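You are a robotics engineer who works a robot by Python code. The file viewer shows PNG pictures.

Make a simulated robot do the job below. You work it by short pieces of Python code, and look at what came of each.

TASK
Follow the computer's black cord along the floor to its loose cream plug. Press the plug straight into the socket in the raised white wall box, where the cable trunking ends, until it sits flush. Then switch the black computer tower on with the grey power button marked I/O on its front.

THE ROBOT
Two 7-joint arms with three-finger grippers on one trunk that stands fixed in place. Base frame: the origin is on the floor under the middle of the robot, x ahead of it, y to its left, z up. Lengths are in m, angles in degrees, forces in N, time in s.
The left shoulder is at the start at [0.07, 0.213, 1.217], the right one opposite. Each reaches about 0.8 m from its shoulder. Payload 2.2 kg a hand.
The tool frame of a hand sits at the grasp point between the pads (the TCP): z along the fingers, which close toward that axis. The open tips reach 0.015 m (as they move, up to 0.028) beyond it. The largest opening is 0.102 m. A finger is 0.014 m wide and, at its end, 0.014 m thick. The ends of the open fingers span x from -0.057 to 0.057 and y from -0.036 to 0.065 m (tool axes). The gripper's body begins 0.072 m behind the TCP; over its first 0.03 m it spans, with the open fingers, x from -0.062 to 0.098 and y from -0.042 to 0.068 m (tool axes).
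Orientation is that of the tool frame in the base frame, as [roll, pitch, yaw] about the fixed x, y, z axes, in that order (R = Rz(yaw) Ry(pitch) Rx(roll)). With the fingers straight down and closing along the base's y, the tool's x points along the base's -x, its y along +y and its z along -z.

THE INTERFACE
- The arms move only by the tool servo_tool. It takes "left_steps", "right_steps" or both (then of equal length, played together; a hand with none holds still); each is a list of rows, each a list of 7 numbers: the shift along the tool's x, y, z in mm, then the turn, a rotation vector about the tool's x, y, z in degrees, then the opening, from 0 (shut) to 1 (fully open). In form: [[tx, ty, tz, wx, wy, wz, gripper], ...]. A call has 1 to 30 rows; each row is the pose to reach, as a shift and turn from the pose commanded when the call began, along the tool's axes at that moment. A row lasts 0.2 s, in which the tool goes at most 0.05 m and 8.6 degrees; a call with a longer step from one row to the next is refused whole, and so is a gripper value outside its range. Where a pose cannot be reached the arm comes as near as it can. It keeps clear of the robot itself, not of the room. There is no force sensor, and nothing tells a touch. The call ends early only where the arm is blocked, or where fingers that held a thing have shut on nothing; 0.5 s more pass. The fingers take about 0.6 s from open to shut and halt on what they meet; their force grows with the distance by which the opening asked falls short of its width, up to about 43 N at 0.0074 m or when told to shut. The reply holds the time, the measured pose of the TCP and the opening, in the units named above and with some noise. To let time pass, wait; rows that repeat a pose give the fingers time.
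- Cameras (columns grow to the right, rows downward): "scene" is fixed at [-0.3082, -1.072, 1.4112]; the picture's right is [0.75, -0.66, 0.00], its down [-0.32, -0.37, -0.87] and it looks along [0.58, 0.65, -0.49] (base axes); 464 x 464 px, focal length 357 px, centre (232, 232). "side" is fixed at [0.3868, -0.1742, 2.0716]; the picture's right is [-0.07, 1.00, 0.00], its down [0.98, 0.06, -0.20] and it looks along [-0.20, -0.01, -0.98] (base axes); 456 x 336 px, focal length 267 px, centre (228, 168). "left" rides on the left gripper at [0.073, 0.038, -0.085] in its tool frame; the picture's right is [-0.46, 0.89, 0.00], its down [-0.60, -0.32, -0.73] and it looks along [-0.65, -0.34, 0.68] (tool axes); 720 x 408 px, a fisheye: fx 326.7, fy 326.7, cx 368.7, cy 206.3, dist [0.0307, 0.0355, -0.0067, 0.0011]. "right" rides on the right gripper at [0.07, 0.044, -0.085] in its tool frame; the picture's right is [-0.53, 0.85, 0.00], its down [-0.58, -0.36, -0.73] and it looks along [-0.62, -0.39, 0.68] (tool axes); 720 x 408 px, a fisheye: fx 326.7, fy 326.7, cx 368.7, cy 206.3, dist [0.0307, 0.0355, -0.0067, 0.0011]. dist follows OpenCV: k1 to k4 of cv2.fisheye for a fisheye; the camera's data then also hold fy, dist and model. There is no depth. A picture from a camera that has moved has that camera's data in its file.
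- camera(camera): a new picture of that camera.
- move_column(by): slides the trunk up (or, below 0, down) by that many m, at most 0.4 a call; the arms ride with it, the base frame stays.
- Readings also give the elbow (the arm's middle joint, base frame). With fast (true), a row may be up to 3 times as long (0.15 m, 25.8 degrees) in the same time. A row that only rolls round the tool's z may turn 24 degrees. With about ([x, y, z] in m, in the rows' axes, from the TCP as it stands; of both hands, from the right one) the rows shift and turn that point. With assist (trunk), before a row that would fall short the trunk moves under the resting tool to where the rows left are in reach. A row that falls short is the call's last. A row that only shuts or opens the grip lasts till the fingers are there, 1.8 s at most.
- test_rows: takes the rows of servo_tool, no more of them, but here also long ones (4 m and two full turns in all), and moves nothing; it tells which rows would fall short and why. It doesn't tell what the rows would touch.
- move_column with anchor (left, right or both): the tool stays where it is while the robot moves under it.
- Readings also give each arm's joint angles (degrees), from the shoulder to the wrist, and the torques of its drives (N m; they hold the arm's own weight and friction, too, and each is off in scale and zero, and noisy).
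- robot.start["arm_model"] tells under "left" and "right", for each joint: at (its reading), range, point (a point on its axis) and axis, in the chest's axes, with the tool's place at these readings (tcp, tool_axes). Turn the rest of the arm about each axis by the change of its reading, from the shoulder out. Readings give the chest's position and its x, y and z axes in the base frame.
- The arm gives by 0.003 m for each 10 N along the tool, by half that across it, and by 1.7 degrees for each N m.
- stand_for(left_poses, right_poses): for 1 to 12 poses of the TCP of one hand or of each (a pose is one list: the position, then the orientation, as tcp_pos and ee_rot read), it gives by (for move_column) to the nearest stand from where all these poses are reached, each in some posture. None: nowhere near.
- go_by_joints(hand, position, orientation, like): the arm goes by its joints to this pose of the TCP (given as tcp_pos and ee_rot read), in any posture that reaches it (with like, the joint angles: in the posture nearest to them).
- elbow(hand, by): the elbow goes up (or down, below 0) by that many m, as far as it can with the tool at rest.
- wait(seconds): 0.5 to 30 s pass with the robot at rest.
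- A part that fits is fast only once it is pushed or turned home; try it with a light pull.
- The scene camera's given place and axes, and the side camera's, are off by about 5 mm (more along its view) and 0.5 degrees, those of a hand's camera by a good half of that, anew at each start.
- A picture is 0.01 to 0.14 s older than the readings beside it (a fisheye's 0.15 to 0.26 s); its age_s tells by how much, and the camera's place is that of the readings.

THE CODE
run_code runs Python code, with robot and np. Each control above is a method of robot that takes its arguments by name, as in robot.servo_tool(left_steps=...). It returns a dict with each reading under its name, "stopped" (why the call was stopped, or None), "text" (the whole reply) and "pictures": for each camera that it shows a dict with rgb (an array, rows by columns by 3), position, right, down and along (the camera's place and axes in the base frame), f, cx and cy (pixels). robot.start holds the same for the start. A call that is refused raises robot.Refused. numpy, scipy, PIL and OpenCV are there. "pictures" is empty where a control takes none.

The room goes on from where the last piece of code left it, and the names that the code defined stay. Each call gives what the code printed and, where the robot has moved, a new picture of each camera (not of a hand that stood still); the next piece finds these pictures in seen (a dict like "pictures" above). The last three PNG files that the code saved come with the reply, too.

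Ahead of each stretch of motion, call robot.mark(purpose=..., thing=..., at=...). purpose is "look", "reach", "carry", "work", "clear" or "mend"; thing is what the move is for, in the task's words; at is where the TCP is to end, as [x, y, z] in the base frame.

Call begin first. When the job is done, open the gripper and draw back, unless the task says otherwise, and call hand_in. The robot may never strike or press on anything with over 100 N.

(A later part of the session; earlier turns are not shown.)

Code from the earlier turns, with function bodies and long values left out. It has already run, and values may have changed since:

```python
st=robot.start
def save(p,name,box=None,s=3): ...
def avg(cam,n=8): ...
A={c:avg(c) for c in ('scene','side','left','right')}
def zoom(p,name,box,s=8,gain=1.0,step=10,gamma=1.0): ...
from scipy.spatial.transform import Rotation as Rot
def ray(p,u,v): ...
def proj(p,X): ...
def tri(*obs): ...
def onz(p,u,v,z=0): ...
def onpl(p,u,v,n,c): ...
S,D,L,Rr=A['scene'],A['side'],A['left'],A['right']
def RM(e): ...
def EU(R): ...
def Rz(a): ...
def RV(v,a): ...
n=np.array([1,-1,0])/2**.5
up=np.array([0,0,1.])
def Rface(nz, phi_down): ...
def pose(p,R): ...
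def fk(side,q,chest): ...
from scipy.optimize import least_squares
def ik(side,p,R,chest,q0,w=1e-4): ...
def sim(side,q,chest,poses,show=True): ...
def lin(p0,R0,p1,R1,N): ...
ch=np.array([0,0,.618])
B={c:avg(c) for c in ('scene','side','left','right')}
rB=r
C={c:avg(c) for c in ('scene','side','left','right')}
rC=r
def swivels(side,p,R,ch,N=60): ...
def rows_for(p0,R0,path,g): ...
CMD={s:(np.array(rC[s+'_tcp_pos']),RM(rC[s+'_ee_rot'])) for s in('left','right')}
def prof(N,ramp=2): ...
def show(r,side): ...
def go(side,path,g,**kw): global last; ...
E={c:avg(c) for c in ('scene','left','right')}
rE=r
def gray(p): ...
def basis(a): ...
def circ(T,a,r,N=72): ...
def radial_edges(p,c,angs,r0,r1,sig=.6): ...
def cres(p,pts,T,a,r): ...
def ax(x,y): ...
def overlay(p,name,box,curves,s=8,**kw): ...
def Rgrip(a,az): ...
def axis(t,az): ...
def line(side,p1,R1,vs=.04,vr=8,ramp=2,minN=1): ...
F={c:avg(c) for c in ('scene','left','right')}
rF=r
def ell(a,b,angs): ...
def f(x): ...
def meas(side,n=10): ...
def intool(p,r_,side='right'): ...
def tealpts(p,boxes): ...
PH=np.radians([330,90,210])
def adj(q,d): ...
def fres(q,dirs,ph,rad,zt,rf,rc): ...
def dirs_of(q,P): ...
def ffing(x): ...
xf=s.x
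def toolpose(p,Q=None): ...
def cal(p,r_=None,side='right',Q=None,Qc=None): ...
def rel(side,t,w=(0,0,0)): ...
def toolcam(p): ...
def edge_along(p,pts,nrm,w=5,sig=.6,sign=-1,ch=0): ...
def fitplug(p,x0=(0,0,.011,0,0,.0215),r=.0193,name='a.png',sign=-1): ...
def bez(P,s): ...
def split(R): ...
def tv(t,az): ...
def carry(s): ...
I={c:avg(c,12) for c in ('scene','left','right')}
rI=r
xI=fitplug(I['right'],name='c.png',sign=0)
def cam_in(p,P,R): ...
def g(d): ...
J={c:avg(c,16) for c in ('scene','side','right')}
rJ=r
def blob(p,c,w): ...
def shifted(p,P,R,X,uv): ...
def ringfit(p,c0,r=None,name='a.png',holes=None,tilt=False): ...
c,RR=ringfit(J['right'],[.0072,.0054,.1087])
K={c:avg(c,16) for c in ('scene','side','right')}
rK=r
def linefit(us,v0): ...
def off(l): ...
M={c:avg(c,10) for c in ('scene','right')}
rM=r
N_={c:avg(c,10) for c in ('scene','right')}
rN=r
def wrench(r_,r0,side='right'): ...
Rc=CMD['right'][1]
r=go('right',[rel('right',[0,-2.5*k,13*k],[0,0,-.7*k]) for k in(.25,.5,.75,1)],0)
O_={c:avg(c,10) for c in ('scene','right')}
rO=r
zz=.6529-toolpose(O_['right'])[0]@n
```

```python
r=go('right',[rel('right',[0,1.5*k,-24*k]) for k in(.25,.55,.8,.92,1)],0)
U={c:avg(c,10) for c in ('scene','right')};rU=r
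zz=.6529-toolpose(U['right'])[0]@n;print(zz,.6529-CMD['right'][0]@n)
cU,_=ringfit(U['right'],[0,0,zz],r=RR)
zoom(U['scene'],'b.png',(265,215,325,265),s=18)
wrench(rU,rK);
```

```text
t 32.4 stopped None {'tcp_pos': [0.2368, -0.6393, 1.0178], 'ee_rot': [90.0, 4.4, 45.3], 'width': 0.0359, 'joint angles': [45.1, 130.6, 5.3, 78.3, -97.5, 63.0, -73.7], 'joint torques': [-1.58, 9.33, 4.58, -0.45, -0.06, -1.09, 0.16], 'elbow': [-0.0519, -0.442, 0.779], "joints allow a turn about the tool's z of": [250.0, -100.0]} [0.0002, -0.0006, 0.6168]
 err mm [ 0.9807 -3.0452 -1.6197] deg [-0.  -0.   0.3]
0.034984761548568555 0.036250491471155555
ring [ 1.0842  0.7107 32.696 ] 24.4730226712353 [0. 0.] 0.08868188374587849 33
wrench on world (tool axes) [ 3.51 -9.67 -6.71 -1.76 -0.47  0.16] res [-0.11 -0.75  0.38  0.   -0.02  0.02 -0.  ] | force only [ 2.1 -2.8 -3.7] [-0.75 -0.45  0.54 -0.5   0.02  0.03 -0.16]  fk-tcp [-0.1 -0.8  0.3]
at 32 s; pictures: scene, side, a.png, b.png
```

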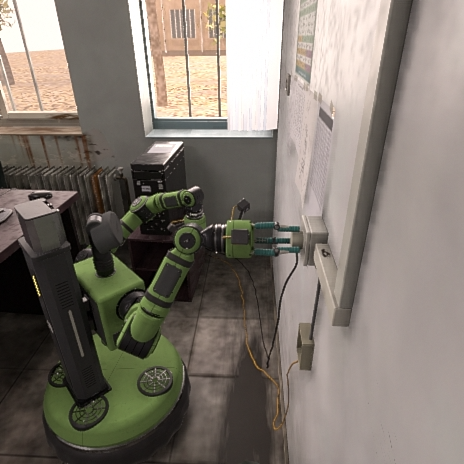

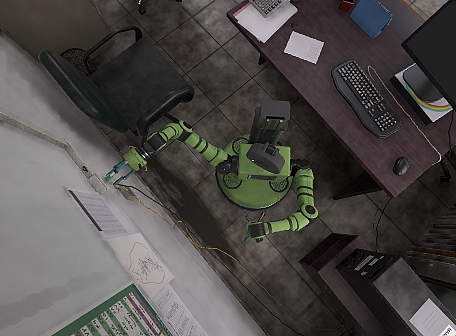

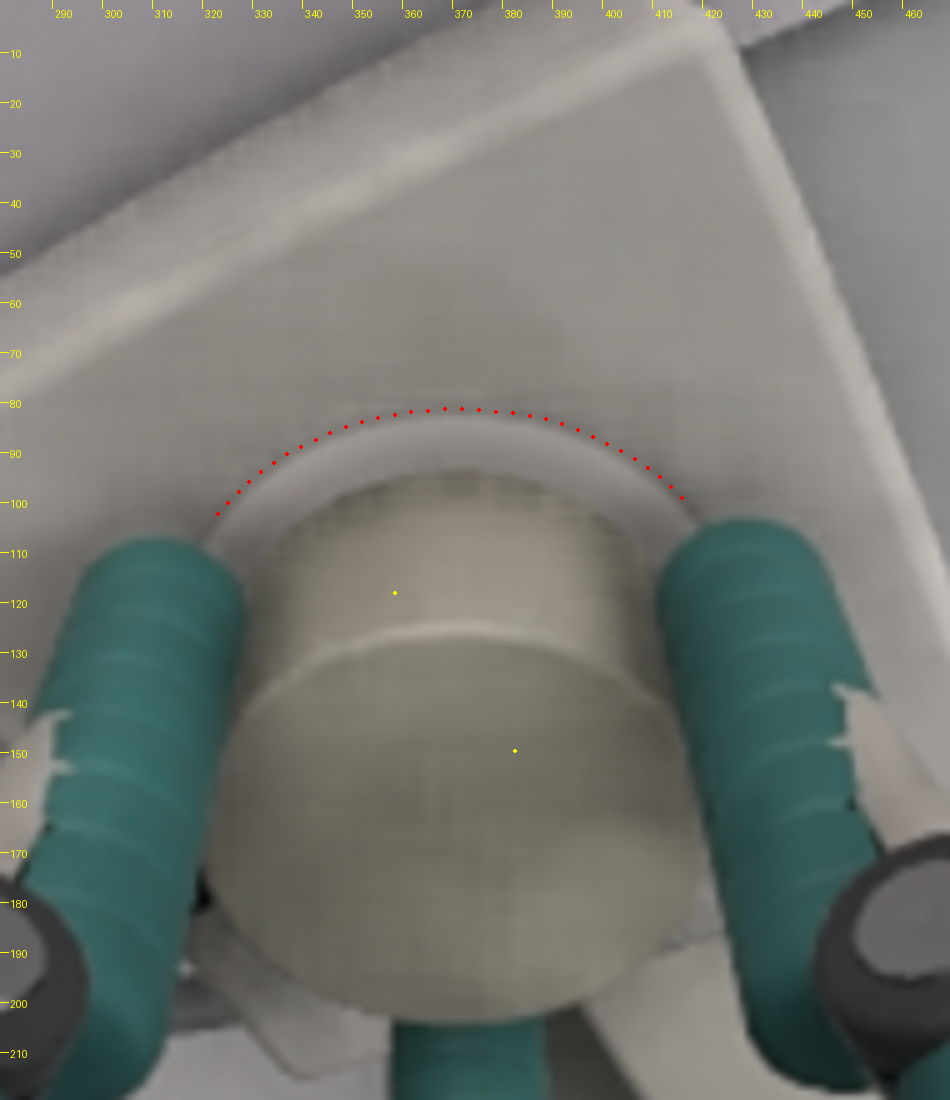

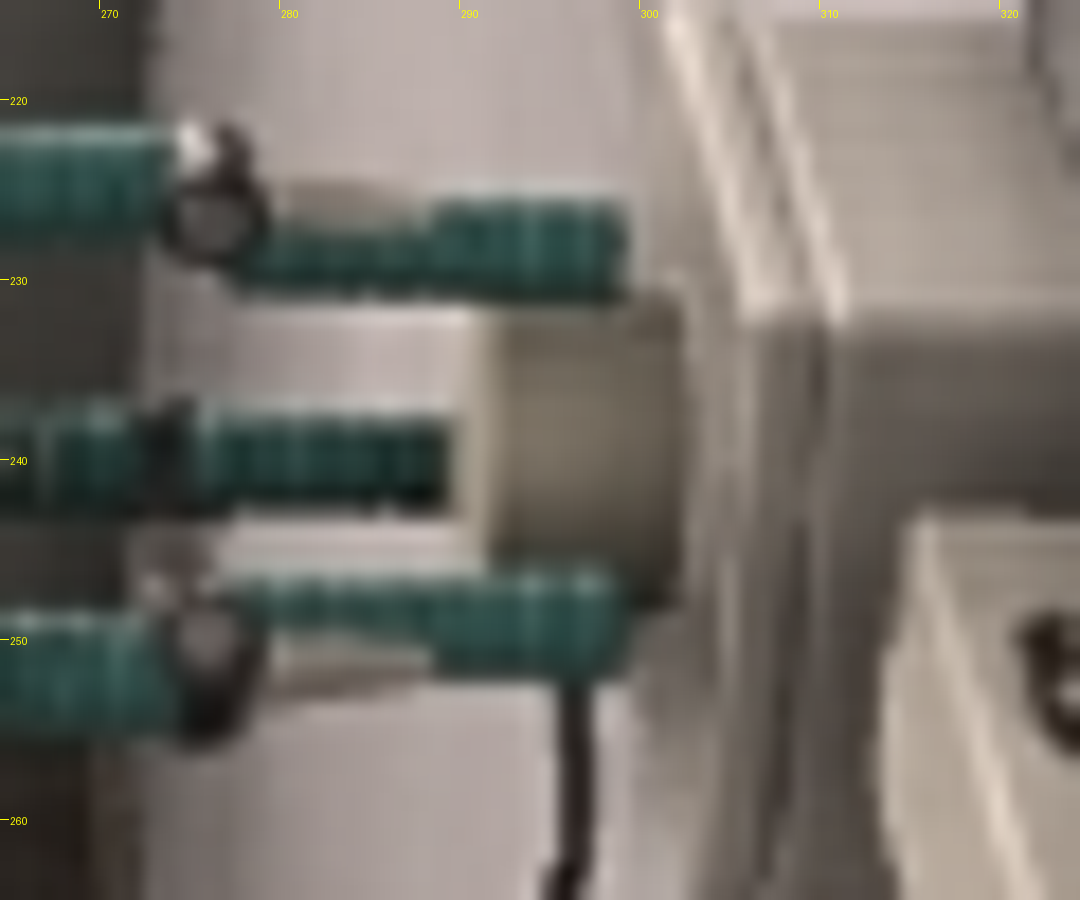

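```python
Sc=adj(S,np.r_[0,0,0,S['right']*np.radians(.616)+S['down']*np.radians(.184)])
Dc=adj(D,np.r_[0,0,0,D['right']*np.radians(-.046)+D['down']*np.radians(.246)])
cs=[tri((Sc,*a_),(Dc,*b_)) for a_,b_ in(((163,164),(372,282)),((130,163.5),(401,256.5)),((170,234.5),(334.5,267)),((141,233.5),(356,248)),((160,186),(362.5,273)),((138,182.3),(381,257)))]
for c_ in cs: print(c_)
e_=onz(Dc,401,256.5,.83)-onz(Dc,372,282,.83);print(np.degrees(np.arctan2(e_[1],e_[0]))-90)
e_=onz(Dc,394.5,309.5,.83)-onz(Dc,372,282,.83);print(np.degrees(np.arctan2(e_[1],e_[0])))
nt=axis(90,44);BT=cs[4][0]
pL,RL=CMD['left'];wL=pL-RL[:,2]*.2135
def lpath(phi,N=20,back=.13):
    R1=Rface(nt,phi);w1=BT-nt*(back+.2135);rv=Rot.from_matrix(R1@RL.T).as_rotvec();out=[]
    for s in prof(N,3):
        R=Rot.from_rotvec(rv*s).as_matrix()@RL;w=bez([wL,[.38,.13,.82],w1],s);out.append((w+R[:,2]*.2135,R))
    return out
for phi in(260,290,320,350):
    path=lpath(phi);o=sim('left',np.array(rU['left_joint angles']),ch,path)
    print(phi,o[-1][0].round(0),max(e for _,e in o).round(3),fk('left',o[-1][0],ch)[2][3].round(2),robot.test_rows(left_steps=rows_for(pL,RL,path+[(BT-nt*.02,path[-1][1])],0))['text'])
```

```text
(array([0.6041, 0.4754, 0.8414]), [0.0031, 0.0031])
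(array([0.4901, 0.6119, 0.835 ]), [0.003, 0.003])
(array([0.6086, 0.4773, 0.4277]), [0.0037, 0.0037])
(array([0.495 , 0.6081, 0.4215]), [0.0019, 0.0019])
(array([0.587 , 0.4959, 0.7202]), [0.0042, 0.0042])
(array([0.5059, 0.5785, 0.7375]), [0.0043, 0.0043])
40.84607765694136
41.17793936074878
260 [ 152.   62. -138.  131.   27. -100.   -2.] 0.0 [0.16 0.47 0.75] every row is in reach
290 [ 142.   66. -125.  131.   23. -102.   22.] 0.0 [0.17 0.48 0.72] every row is in reach
320 [ 135.   68. -117.  131.   21. -104.   49.] 0.0 [0.18 0.48 0.7 ] every row is in reach
350 [ 132.   69. -114.  131.   20. -104.   78.] 0.0 [0.18 0.48 0.7 ] every row is in reach
at 32 s; pictures: scene, side
```

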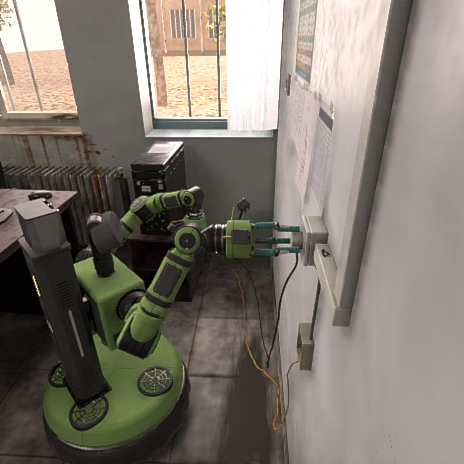

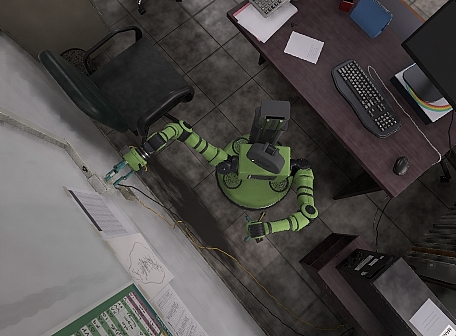

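```python
zoom(K['side'],'a.png',(270,90,456,300),s=5,gamma=.6,step=20)
zoom(K['scene'],'b.png',(0,150,220,330),s=5,gamma=.6,step=20)
```

```text
at 32 s; pictures: a.png, b.png
```

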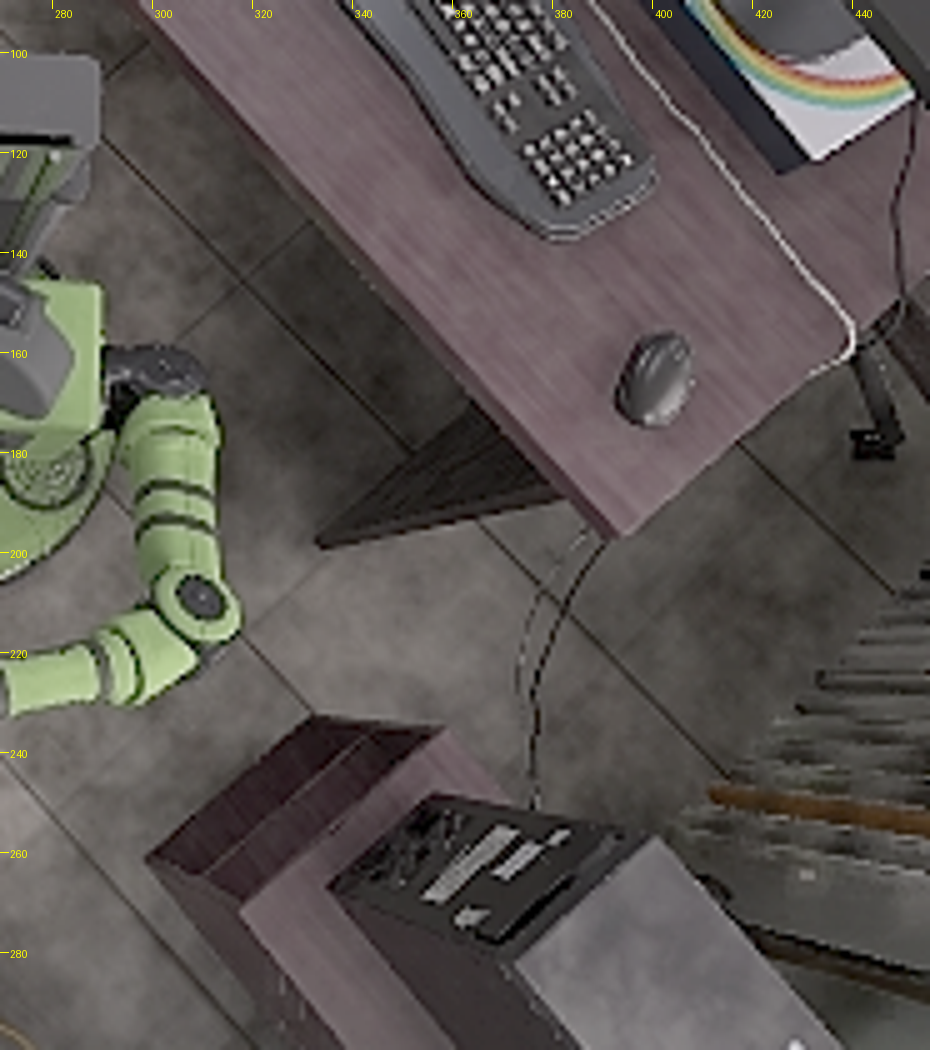

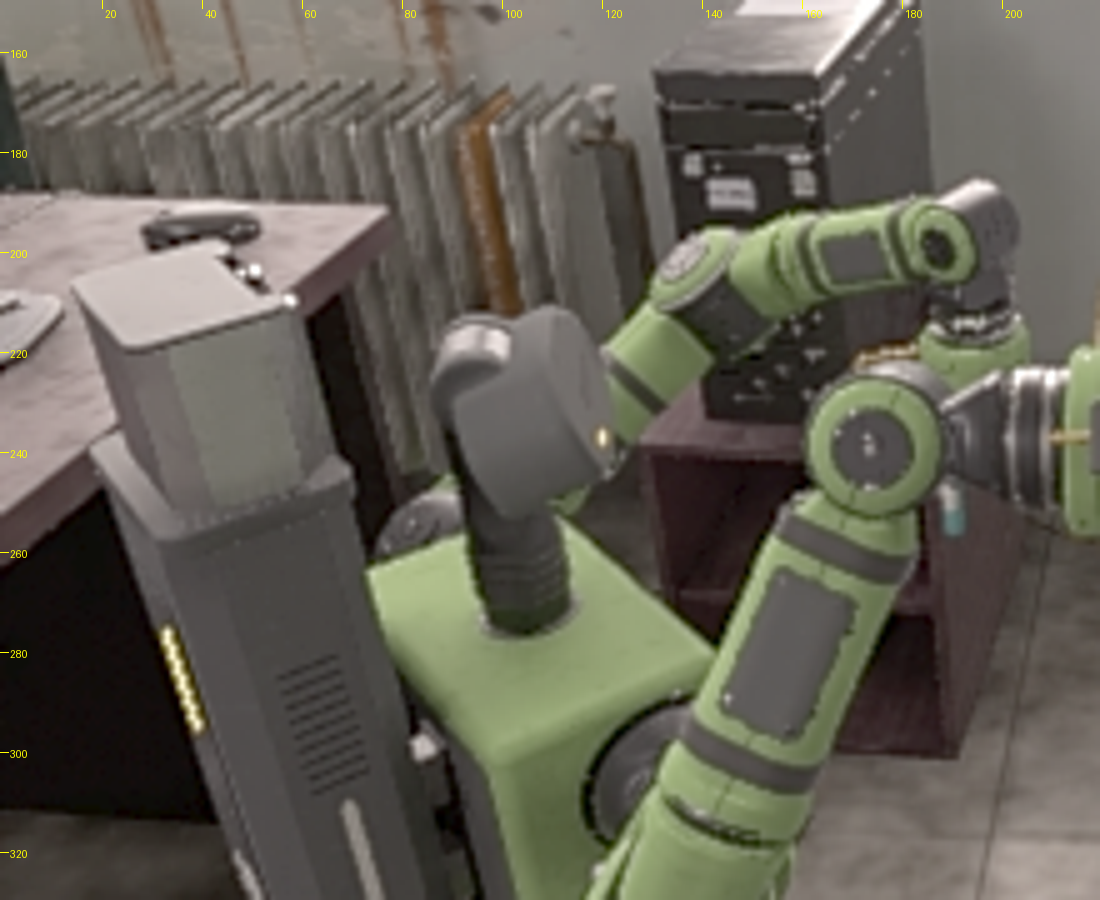

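```python
dc,e_=tri((Sc,77,191),(Dc,394,197));print(dc,e_)
d2=onz(Dc,299,91,dc[2]);print(d2);dn=np.cross(dc-d2,up);dn/=np.linalg.norm(dn);print(dn)
nt=axis(90,41)
sh=np.array([.07,.213,.617])
def worst(w):
    d=np.linalg.norm(w-sh);u=(w-sh)/d;a=(.303**2-.28**2+d*d)/(2*d);rad=np.sqrt(.303**2-a*a)
    E_=circ(sh+u*a,u,rad);return ((E_-dc)@dn).min()
for back in(.13,.11,.09,.03): print(back,worst(BT-nt*(back+.2135)))
def lpath(phi,N=20,back=.11):
    R1=Rface(nt,phi);w1=BT-nt*(back+.2135);rv=Rot.from_matrix(R1@RL.T).as_rotvec();out=[]
    for s in prof(N,3):
        R=Rot.from_rotvec(rv*s).as_matrix()@RL;w=bez([wL,[.38,.13,.82],w1],s);out.append((w+R[:,2]*.2135,R))
    return out
path=lpath(320,17);o=sim('left',np.array(rU['left_joint angles']),ch,path);pp=pL
for (p,R),(q_,e) in zip(path,o):
    w=p-R[:,2]*.2135;el=fk('left',q_,ch)[2][3];print(p.round(3),round(np.linalg.norm(p-pp),3),'tower',round((BT-p-R[:,2]*.028)@nt,3),'worst',round(worst(w),3),'elbow',round((el-dc)@dn,3),q_.round(0));pp=p
QL0=intool(A['left'],st,'left')
p,R=path[-1]
print(proj(QL0,R.T@(BT-p)),proj(QL0,R.T@(cs[5][0]-p)))
```

```text
[0.2142 0.6533 0.7435] [0.004, 0.004]
[-0.3218  0.1713  0.7435]
[ 0.6686 -0.7436  0.    ]
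0.13 0.08079289356468163
0.11 0.08096408759394003
0.09 0.08235072740346949
0.03 0.09295002456737918
[ 0.416 -0.034  0.671] 0.014 tower 0.476 worst 0.366 elbow 0.407 [ 121.    4.  -80.   73.  116. -110.   76.]
[ 0.424 -0.009  0.666] 0.027 tower 0.451 worst 0.352 elbow 0.392 [ 122.    8.  -81.   78.  114. -110.   76.]
[0.437 0.029 0.66 ] 0.04 tower 0.414 worst 0.332 elbow 0.37 [ 122.   13.  -83.   84.  110. -111.   74.]
[0.449 0.066 0.656] 0.039 tower 0.378 worst 0.313 elbow 0.347 [ 123.   18.  -85.   90.  105. -111.   73.]
[0.46  0.103 0.654] 0.038 tower 0.342 worst 0.294 elbow 0.324 [ 124.   23.  -88.   96.  100. -111.   71.]
[0.471 0.138 0.654] 0.037 tower 0.308 worst 0.275 elbow 0.301 [ 124.   27.  -90.  101.   95. -112.   69.]
[0.48  0.173 0.655] 0.036 tower 0.276 worst 0.256 elbow 0.278 [ 125.   32.  -92.  105.   89. -111.   66.]
[0.489 0.207 0.659] 0.035 tower 0.245 worst 0.237 elbow 0.255 [ 126.   37.  -94.  109.   82. -111.   64.]
[0.496 0.239 0.663] 0.034 tower 0.216 worst 0.217 elbow 0.232 [ 127.   41.  -97.  113.   76. -110.   61.]
[0.502 0.27  0.669] 0.032 tower 0.189 worst 0.198 elbow 0.209 [ 128.   46. -100.  117.   69. -109.   59.]
[0.507 0.3   0.676] 0.031 tower 0.165 worst 0.178 elbow 0.186 [ 129.   50. -102.  120.   61. -108.   56.]
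[0.51  0.328 0.684] 0.029 tower 0.143 worst 0.158 elbow 0.164 [ 130.   54. -105.  122.   53. -107.   54.]
[0.511 0.354 0.693] 0.028 tower 0.124 worst 0.138 elbow 0.143 [ 131.   59. -108.  125.   45. -105.   51.]
[0.51  0.379 0.702] 0.026 tower 0.107 worst 0.119 elbow 0.122 [ 132.   64. -110.  127.   36. -102.   49.]
[0.508 0.402 0.711] 0.025 tower 0.093 worst 0.1 elbow 0.102 [ 132.   68. -113.  128.   28.  -99.   47.]
[0.506 0.417 0.717] 0.016 tower 0.085 worst 0.087 elbow 0.089 [ 132.   71. -114.  129.   22.  -97.   45.]
[0.504 0.424 0.72 ] 0.008 tower 0.082 worst 0.081 elbow 0.083 [ 132.   73. -115.  130.   19.  -96.   45.]
[369.2468  67.5886] [491.5925 -98.9144]
at 32 s; pictures: none, as the robot has not moved
```

```python
for nm,dct in dict(A=A,B=B,C=C,E=E,F=F,I=I,J=J).items():
    for c in('left','right'):
        if c in dct: print(nm,c,proj(dct[c],BT).round(0),proj(dct[c],cs[5][0]).round(0))
Sa=dict(S);Sa['rgb']=np.mean([d['scene']['rgb'] for d in(A,E,F,I,J,K)],0).astype(np.uint8)
zoom(Sa,'a.png',(128,170,172,197),s=26,gamma=.9)
zoom(K['side'],'b.png',(345,248,395,285),s=22,gamma=.9)
```

```text
A left [649. -30.] [684. -76.]
A right [746. -16.] [776. -55.]
B left [758.  13.] [811. -46.]
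B right [848.  31.] [890. -16.]
C left [981. 167.] [1078.   90.]
C right [1017.  147.] [1082.   92.]
E left [983. 167.] [1080.   90.]
E right [-644.  455.] [-536.  478.]
F left [983. 167.] [1080.   90.]
F right [ 15. 878.] [ 79. 854.]
I left [983. 167.] [1080.   90.]
I right [-228.  143.] [-233.  201.]
J right [-1131.   -82.] [-1333.    39.]
at 32 s; pictures: a.png, b.png
```

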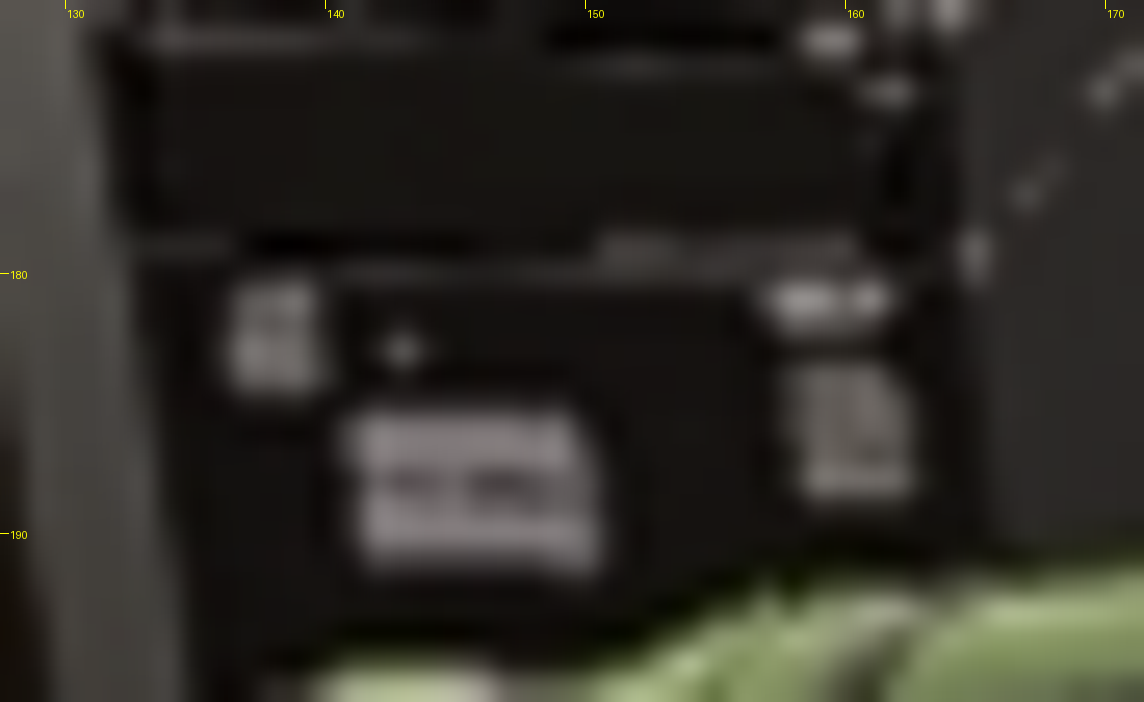

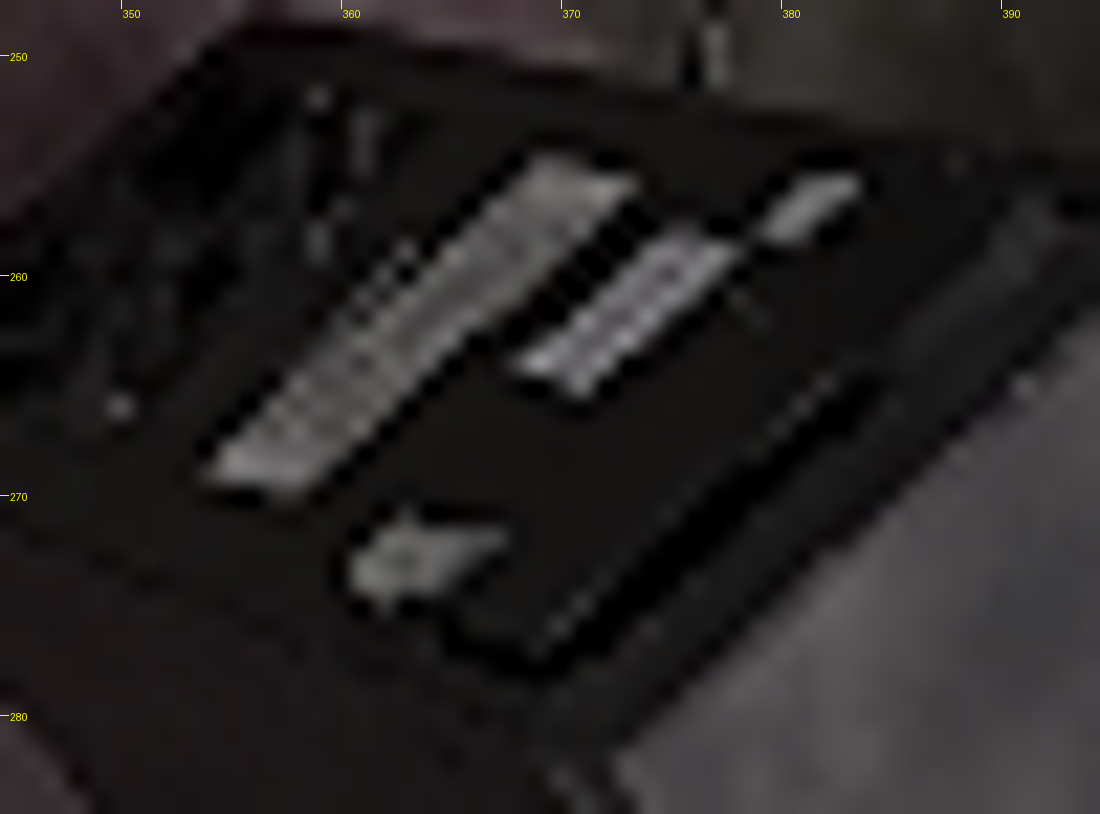

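```python
def Rpress(az,pitch):
    z=axis(90+pitch,az);l=nt-z*(nt@z);l/=np.linalg.norm(l)
    return np.column_stack([l,np.cross(z,l),z])@Rz(-210)
def lpath(R1,N=18,back=.13):
    w1=BT-R1[:,2]*(back+.2135);rv=Rot.from_matrix(R1@RL.T).as_rotvec();out=[]
    for s in prof(N,3):
        R=Rot.from_rotvec(rv*s).as_matrix()@RL;w=bez([wL,[.385,.11,.83],w1],s);out.append((w+R[:,2]*.2135,R))
    return out
for az,pitch in((45,15),(50,15),(45,20),(50,20),(55,15)):
    R1=Rpress(az,pitch);path=lpath(R1);full=path+[(BT-R1[:,2]*b,R1) for b in(.09,.05,.02)]
    o=sim('left',np.array(rU['left_joint angles']),ch,full);p,R=path[-1]
    print(az,pitch,o[-4][0].round(0),o[-1][0].round(0),max(e for _,e in o).round(3),fk('left',o[-4][0],ch)[2][3].round(2),'worst',round(min(worst(p_-R_[:,2]*.2135) for p_,R_ in full),3),proj(QL0,R.T@(BT-p)).round(),proj(QL0,R.T@(cs[5][0]-p)).round(),robot.test_rows(left_steps=rows_for(pL,RL,full,0))['text'])
```

```text
45 15 [ 135.   64. -103.  119.   43. -105.   94.] [ 128.   65. -108.  102.   36.  -86.   90.] 0.0 [0.19 0.47 0.73] worst 0.106 [369.  56.] [536.  57.] every row is in reach
50 15 [ 137.   58. -108.  115.   44. -108.   83.] [ 130.   61. -112.   99.   36.  -89.   78.] 0.0 [0.2  0.45 0.75] worst 0.132 [369.  56.] [532.  11.] every row is in reach
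45 20 [ 136.   62. -101.  113.   49. -105.   94.] [ 129.   63. -106.   98.   42.  -87.   90.] 0.0 [0.19 0.47 0.74] worst 0.109 [369.  56.] [535.  66.] every row is in reach
50 20 [ 137.   56. -105.  110.   49. -108.   86.] [ 130.   60. -110.   95.   42.  -90.   81.] 0.0 [0.2  0.45 0.75] worst 0.135 [369.  56.] [534.  30.] every row is in reach
55 15 [ 137.   52. -112.  110.   45. -111.   75.] [ 132.   56. -116.   96.   38.  -93.   69.] 0.0 [0.22 0.43 0.76] worst 0.154 [369.  56.] [519. -23.] every row is in reach
at 32 s; pictures: scene, side
```

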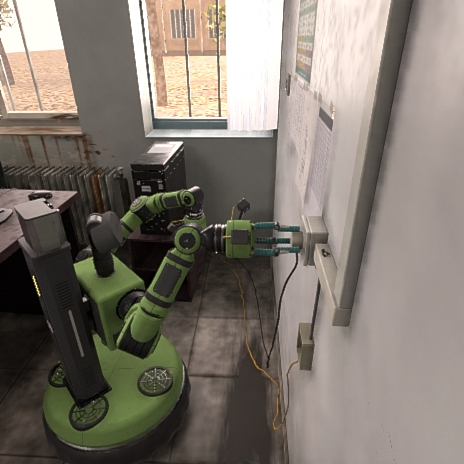

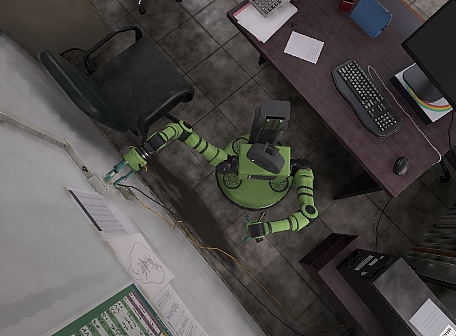

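```python
robot.mark(purpose='clear',thing='cream plug',at=[float(v) for v in rel('right',[0,0,-120])[0]])
path=[rel('right',[0,0,z]) for z in(0,-8,-25,-50,-80,-105,-120)]
r=go('right',path,[.55,.62,.7,.8,.9,1,1])
V={c:avg(c,10) for c in ('scene','right','side')};rV=r
zoom(V['scene'],'a.png',(265,215,325,265),s=18)
zoom(V['right'],'b.png',(270,0,470,120),s=6)
```

```text
t 34.6 stopped None {'tcp_pos': [0.1508, -0.5527, 1.0176], 'ee_rot': [89.8, 4.6, 45.2], 'width': 0.1003, 'joint angles': [58.0, 133.7, 12.5, 91.3, -95.7, 80.3, -70.8], 'joint torques': [-4.71, 6.39, 2.78, -2.14, -0.51, -1.21, 0.0], 'elbow': [-0.0938, -0.4254, 0.7534], "joints allow a turn about the tool's z of": [240.0, -100.0]} [0.0003, -0.0005, 0.6169]
 err mm [-0.1665 -1.2981 -1.8197] deg [-0.2824 -0.0001  0.2157]
at 35 s; pictures: scene, right, side, a.png, b.png
```

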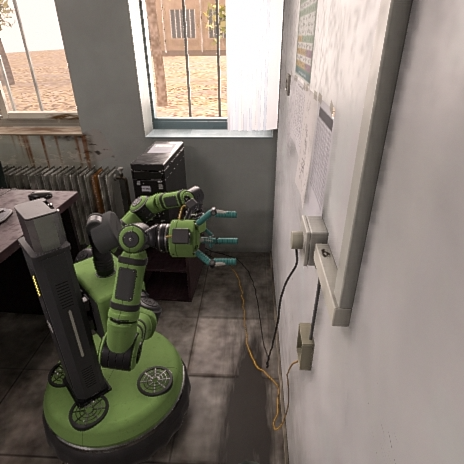

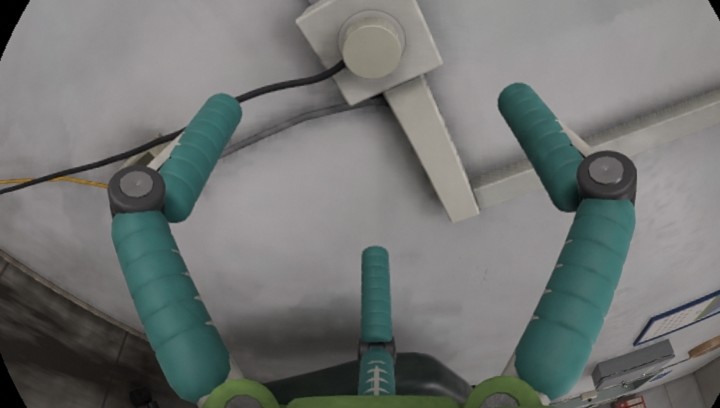

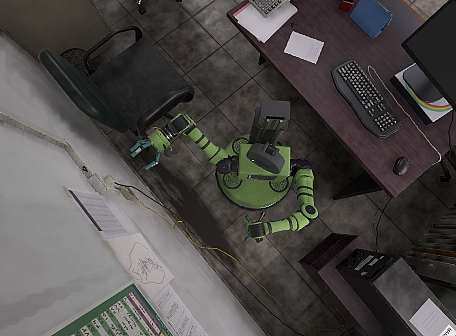

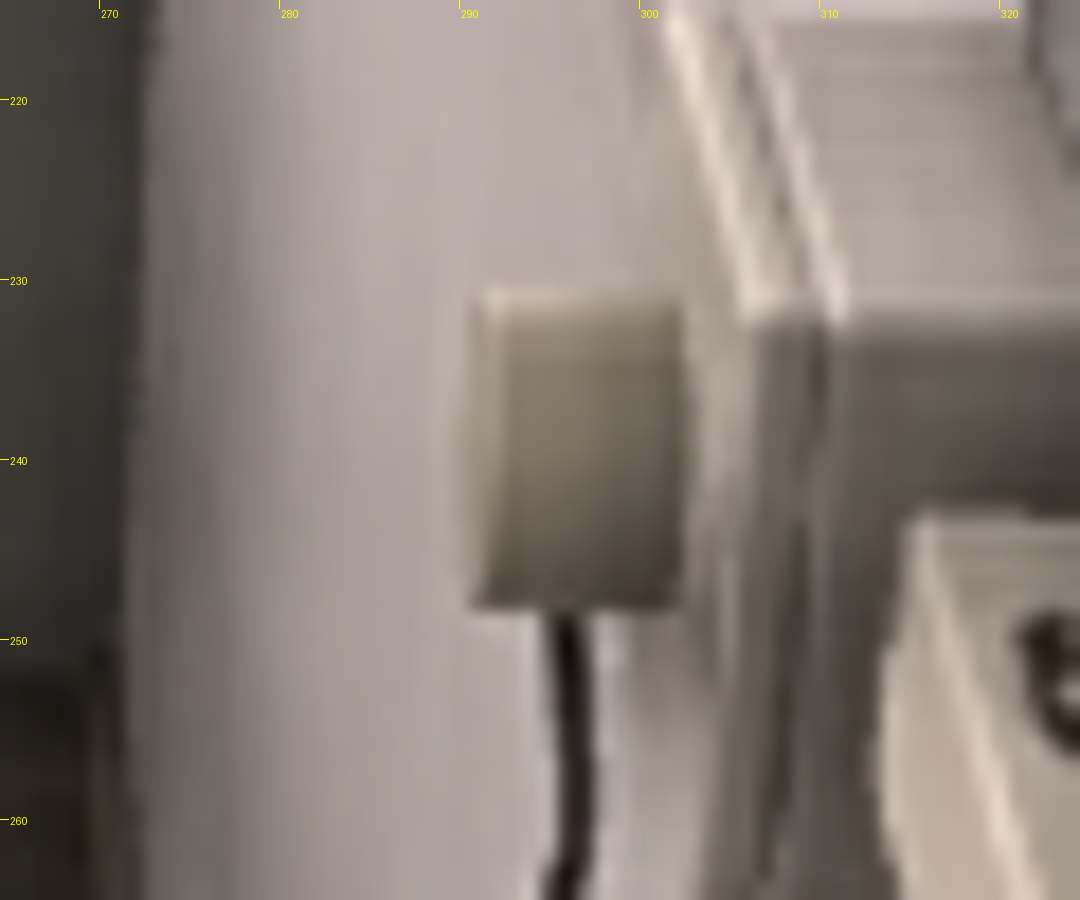

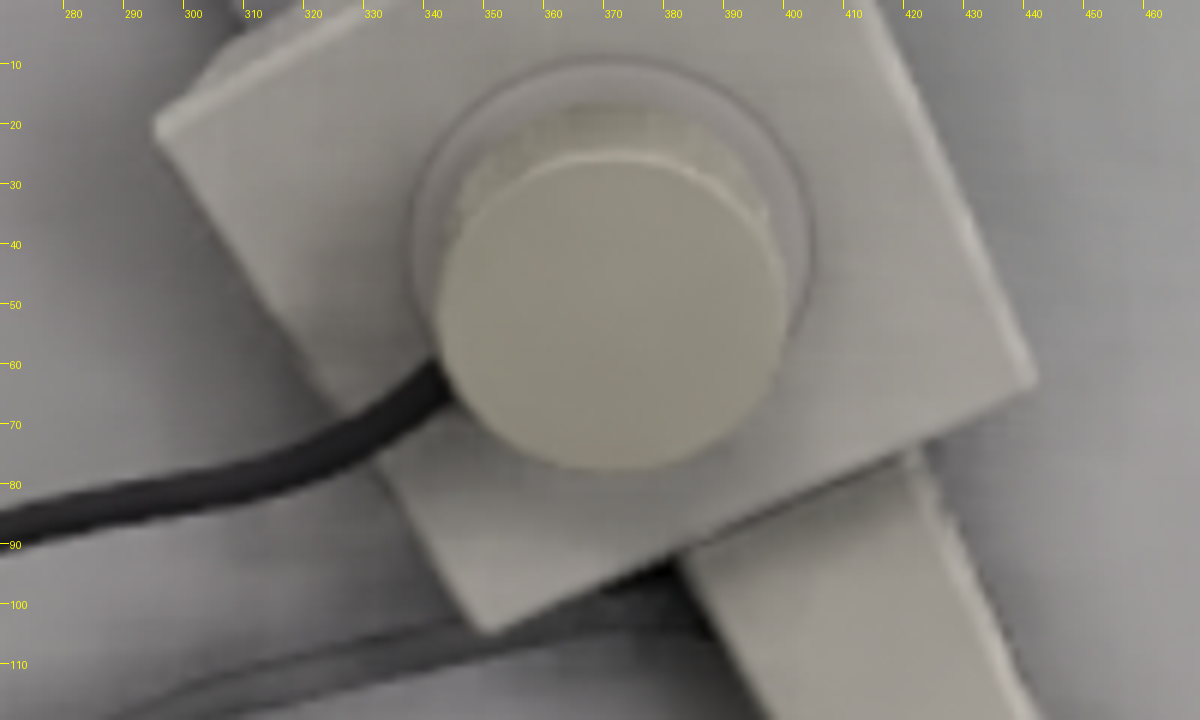

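```python
R1=Rpress(50,18);path=lpath(R1,16)
robot.mark(purpose='reach',thing='grey power button marked I/O',at=[float(v) for v in BT-R1[:,2]*.05])
r=go('left',path,np.clip(np.linspace(1,-.25,len(path)+1)[1:],0,1))
W={c:avg(c,10) for c in ('scene','left','side')};rW=r
zoom(W['left'],'a.png',(280,0,620,170),s=4,gamma=.7,step=20)
zoom(W['side'],'b.png',(280,150,420,300),s=7,gamma=.7,step=20)
```

```text
t 38.3 stopped None {'tcp_pos': [0.5088, 0.4003, 0.7584], 'ee_rot': [-170.3, 71.8, -119.9], 'width': 0.0002, 'joint angles': [146.7, 54.7, -118.9, 112.1, 52.0, -103.0, 89.7], 'joint torques': [9.18, -5.69, 6.66, -2.63, -1.58, 0.17, 0.01], 'elbow': [0.1912, 0.4438, 0.7741], "joints allow a turn about the tool's z of": [270.0, -90.0]} [0.0003, -0.0005, 0.6168]
 err mm [ 1.2392 -0.9008 -2.0132] deg [-0.1355 -0.2686 -0.0054]
at 38 s; pictures: scene, left, side, a.png, b.png
```

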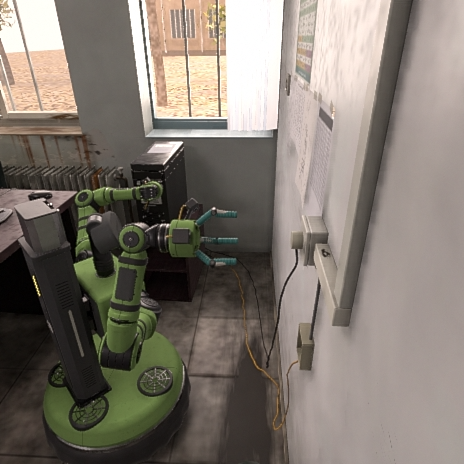

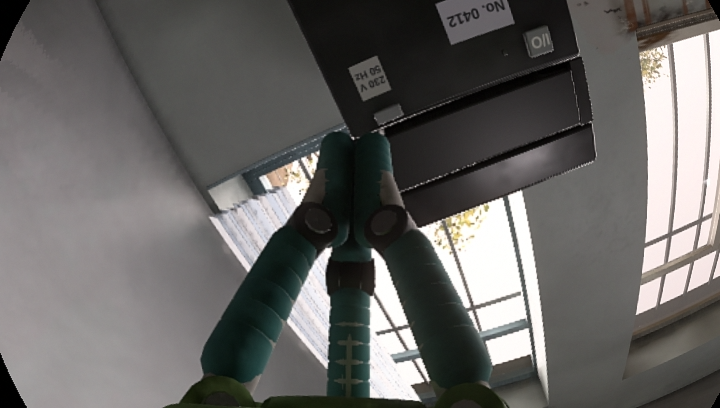

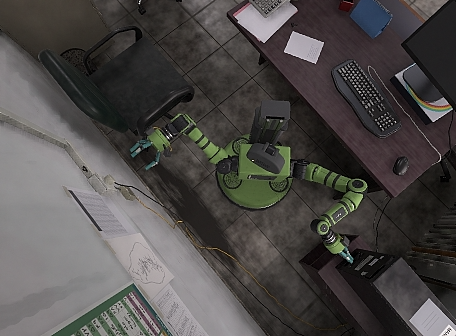

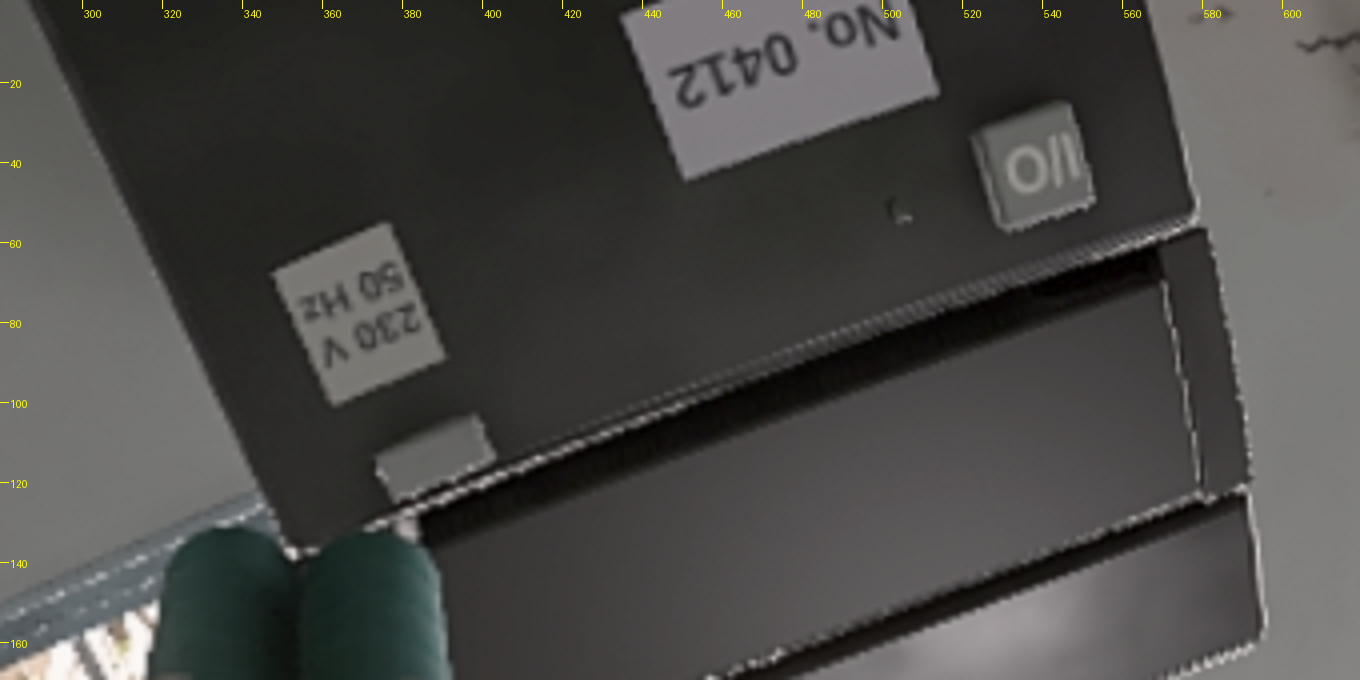

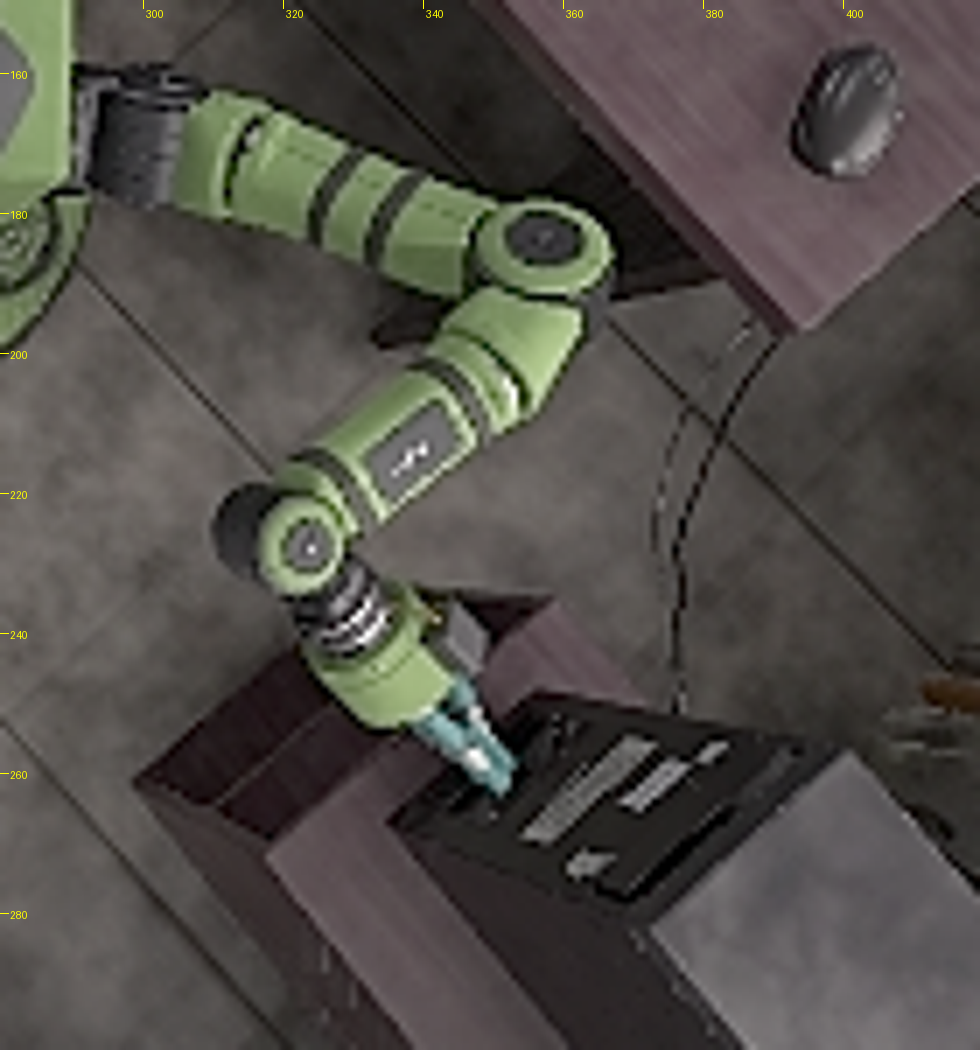

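```python
qls=[intool(p['left'],r_,'left') for p,r_ in((A,st),(B,rB),(C,rC),(E,rE),(F,rF),(I,rI),(W,rW))]
QL0=dict(qls[0]);QL0['position']=np.mean([q_['position'] for q_ in qls],0)
QL0['right'],QL0['down'],QL0['along']=Rot.from_matrix(np.mean([np.column_stack([q_['right'],q_['down'],q_['along']]) for q_ in qls],0)).as_matrix().T
fL=tealpts(A['left'],[(160,80,245,122),(475,88,560,132),(330,240,380,330)])
dL=[dirs_of(QL0,P_) for P_ in fL]
def ffl(x):
    q_=adj(QL0,x[:6]);Rm=Rot.from_rotvec(x[3:6]).as_matrix()
    return np.r_[np.concatenate([fres(q_,dL[k]@Rm.T,PH[k],xf[6]+.0001,xf[7],x[6],xf[11]) for k in range(3)])/.4,x[:3]/.003,x[3:6]/np.radians(.4)]
s=least_squares(ffl,np.r_[np.zeros(6),.0067],x_scale=.001);xl=s.x;print(xl[:3]*1000,np.degrees(xl[3:6]),xl[6],np.std(s.fun)*.4)
QLC=adj(QL0,xl[:6])
pw=cal(W['left'],rW,'left',QL0,QLC)
# check against the plug seen earlier
pi_=cal(I['left'],rI,'left',QL0,QLC);PI,RI=toolpose(I['right']);print('pin tips',proj(pi_,PI+RI[:,2]*.0535),'seen 48.8 204.5')
bt=(540,42.5)
print('btn',tri((pw,*bt),(Dc,381.2,256.9)),tri((pw,*bt),(Sc,138,182.5)))
print('230',tri((pw,369.3,77.8),(Dc,362,273.3)),tri((pw,369.3,77.8),(Sc,160,186.2)))
print('top L',tri((pw,595,160),(Dc,401,256.5)),tri((pw,595,160),(Sc,130,163.5)))
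print('tip in side',proj(Dc,pw['P']+pw['R'][:,2]*.026))
B2=cs[5][0]
for az,pitch in((55,15),(60,15),(63,12),(66,10),(70,10)):
    R2=Rpress(az,pitch);full=[(B2-R2[:,2]*.027-nt*b,R2) for b in(.04,0)]
    o=sim('left',np.array(rW['left_joint angles']),ch,full)
    print(az,pitch,round(np.degrees(np.arccos(R2[:,2]@nt))),[round(worst(p_-R_[:,2]*.2135),3) for p_,R_ in full],[fk('left',q_,ch)[2][3].round(2) for q_,_ in o],o[-1][0].round())
zoom(pw,'a.png',(490,10,580,75),s=12,gamma=.7)
zoom(pw,'b.png',(290,110,420,260),s=6,gamma=.5)
```

```text
[-3.3172  4.935   2.1143] [-0.1238  0.0106 -0.0693] 0.006668241976374439 0.1305621649439663
pin tips [ 47.1394 209.8689] seen 48.8 204.5
btn (array([0.5039, 0.5725, 0.7484]), [0.0044, 0.0044]) (array([0.4927, 0.5586, 0.7463]), [0.0012, 0.0012])
230 (array([0.5877, 0.489 , 0.7316]), [0.0043, 0.0043]) (array([0.5705, 0.478 , 0.7301]), [0.0017, 0.0017])
top L (array([0.4867, 0.5996, 0.8533]), [0.0045, 0.0045]) (array([0.4767, 0.5864, 0.8451]), [0.0017, 0.0017])
tip in side [349.2555 258.2936]
55 15 20 [np.float64(0.046), np.float64(0.059)] [array([0.12, 0.5 , 0.69]), array([0.14, 0.5 , 0.7 ])] [ 151.   74. -125.  106.   37.  -91.   57.]
60 15 24 [np.float64(0.063), np.float64(0.076)] [array([0.13, 0.49, 0.71]), array([0.15, 0.49, 0.72])] [ 152.   70. -129.  104.   37.  -94.   53.]
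63 12 25 [np.float64(0.071), np.float64(0.084)] [array([0.14, 0.49, 0.72]), array([0.15, 0.48, 0.73])] [ 153.   67. -134.  104.   35.  -95.   48.]
66 10 27 [np.float64(0.081), np.float64(0.093)] [array([0.14, 0.48, 0.74]), array([0.16, 0.48, 0.74])] [ 153.   64. -139.  104.   35.  -96.   46.]
70 10 31 [np.float64(0.095), np.float64(0.108)] [array([0.15, 0.47, 0.76]), array([0.17, 0.46, 0.76])] [ 152.   60. -141.  101.   37.  -98.   47.]
at 38 s; pictures: a.png, b.png
```

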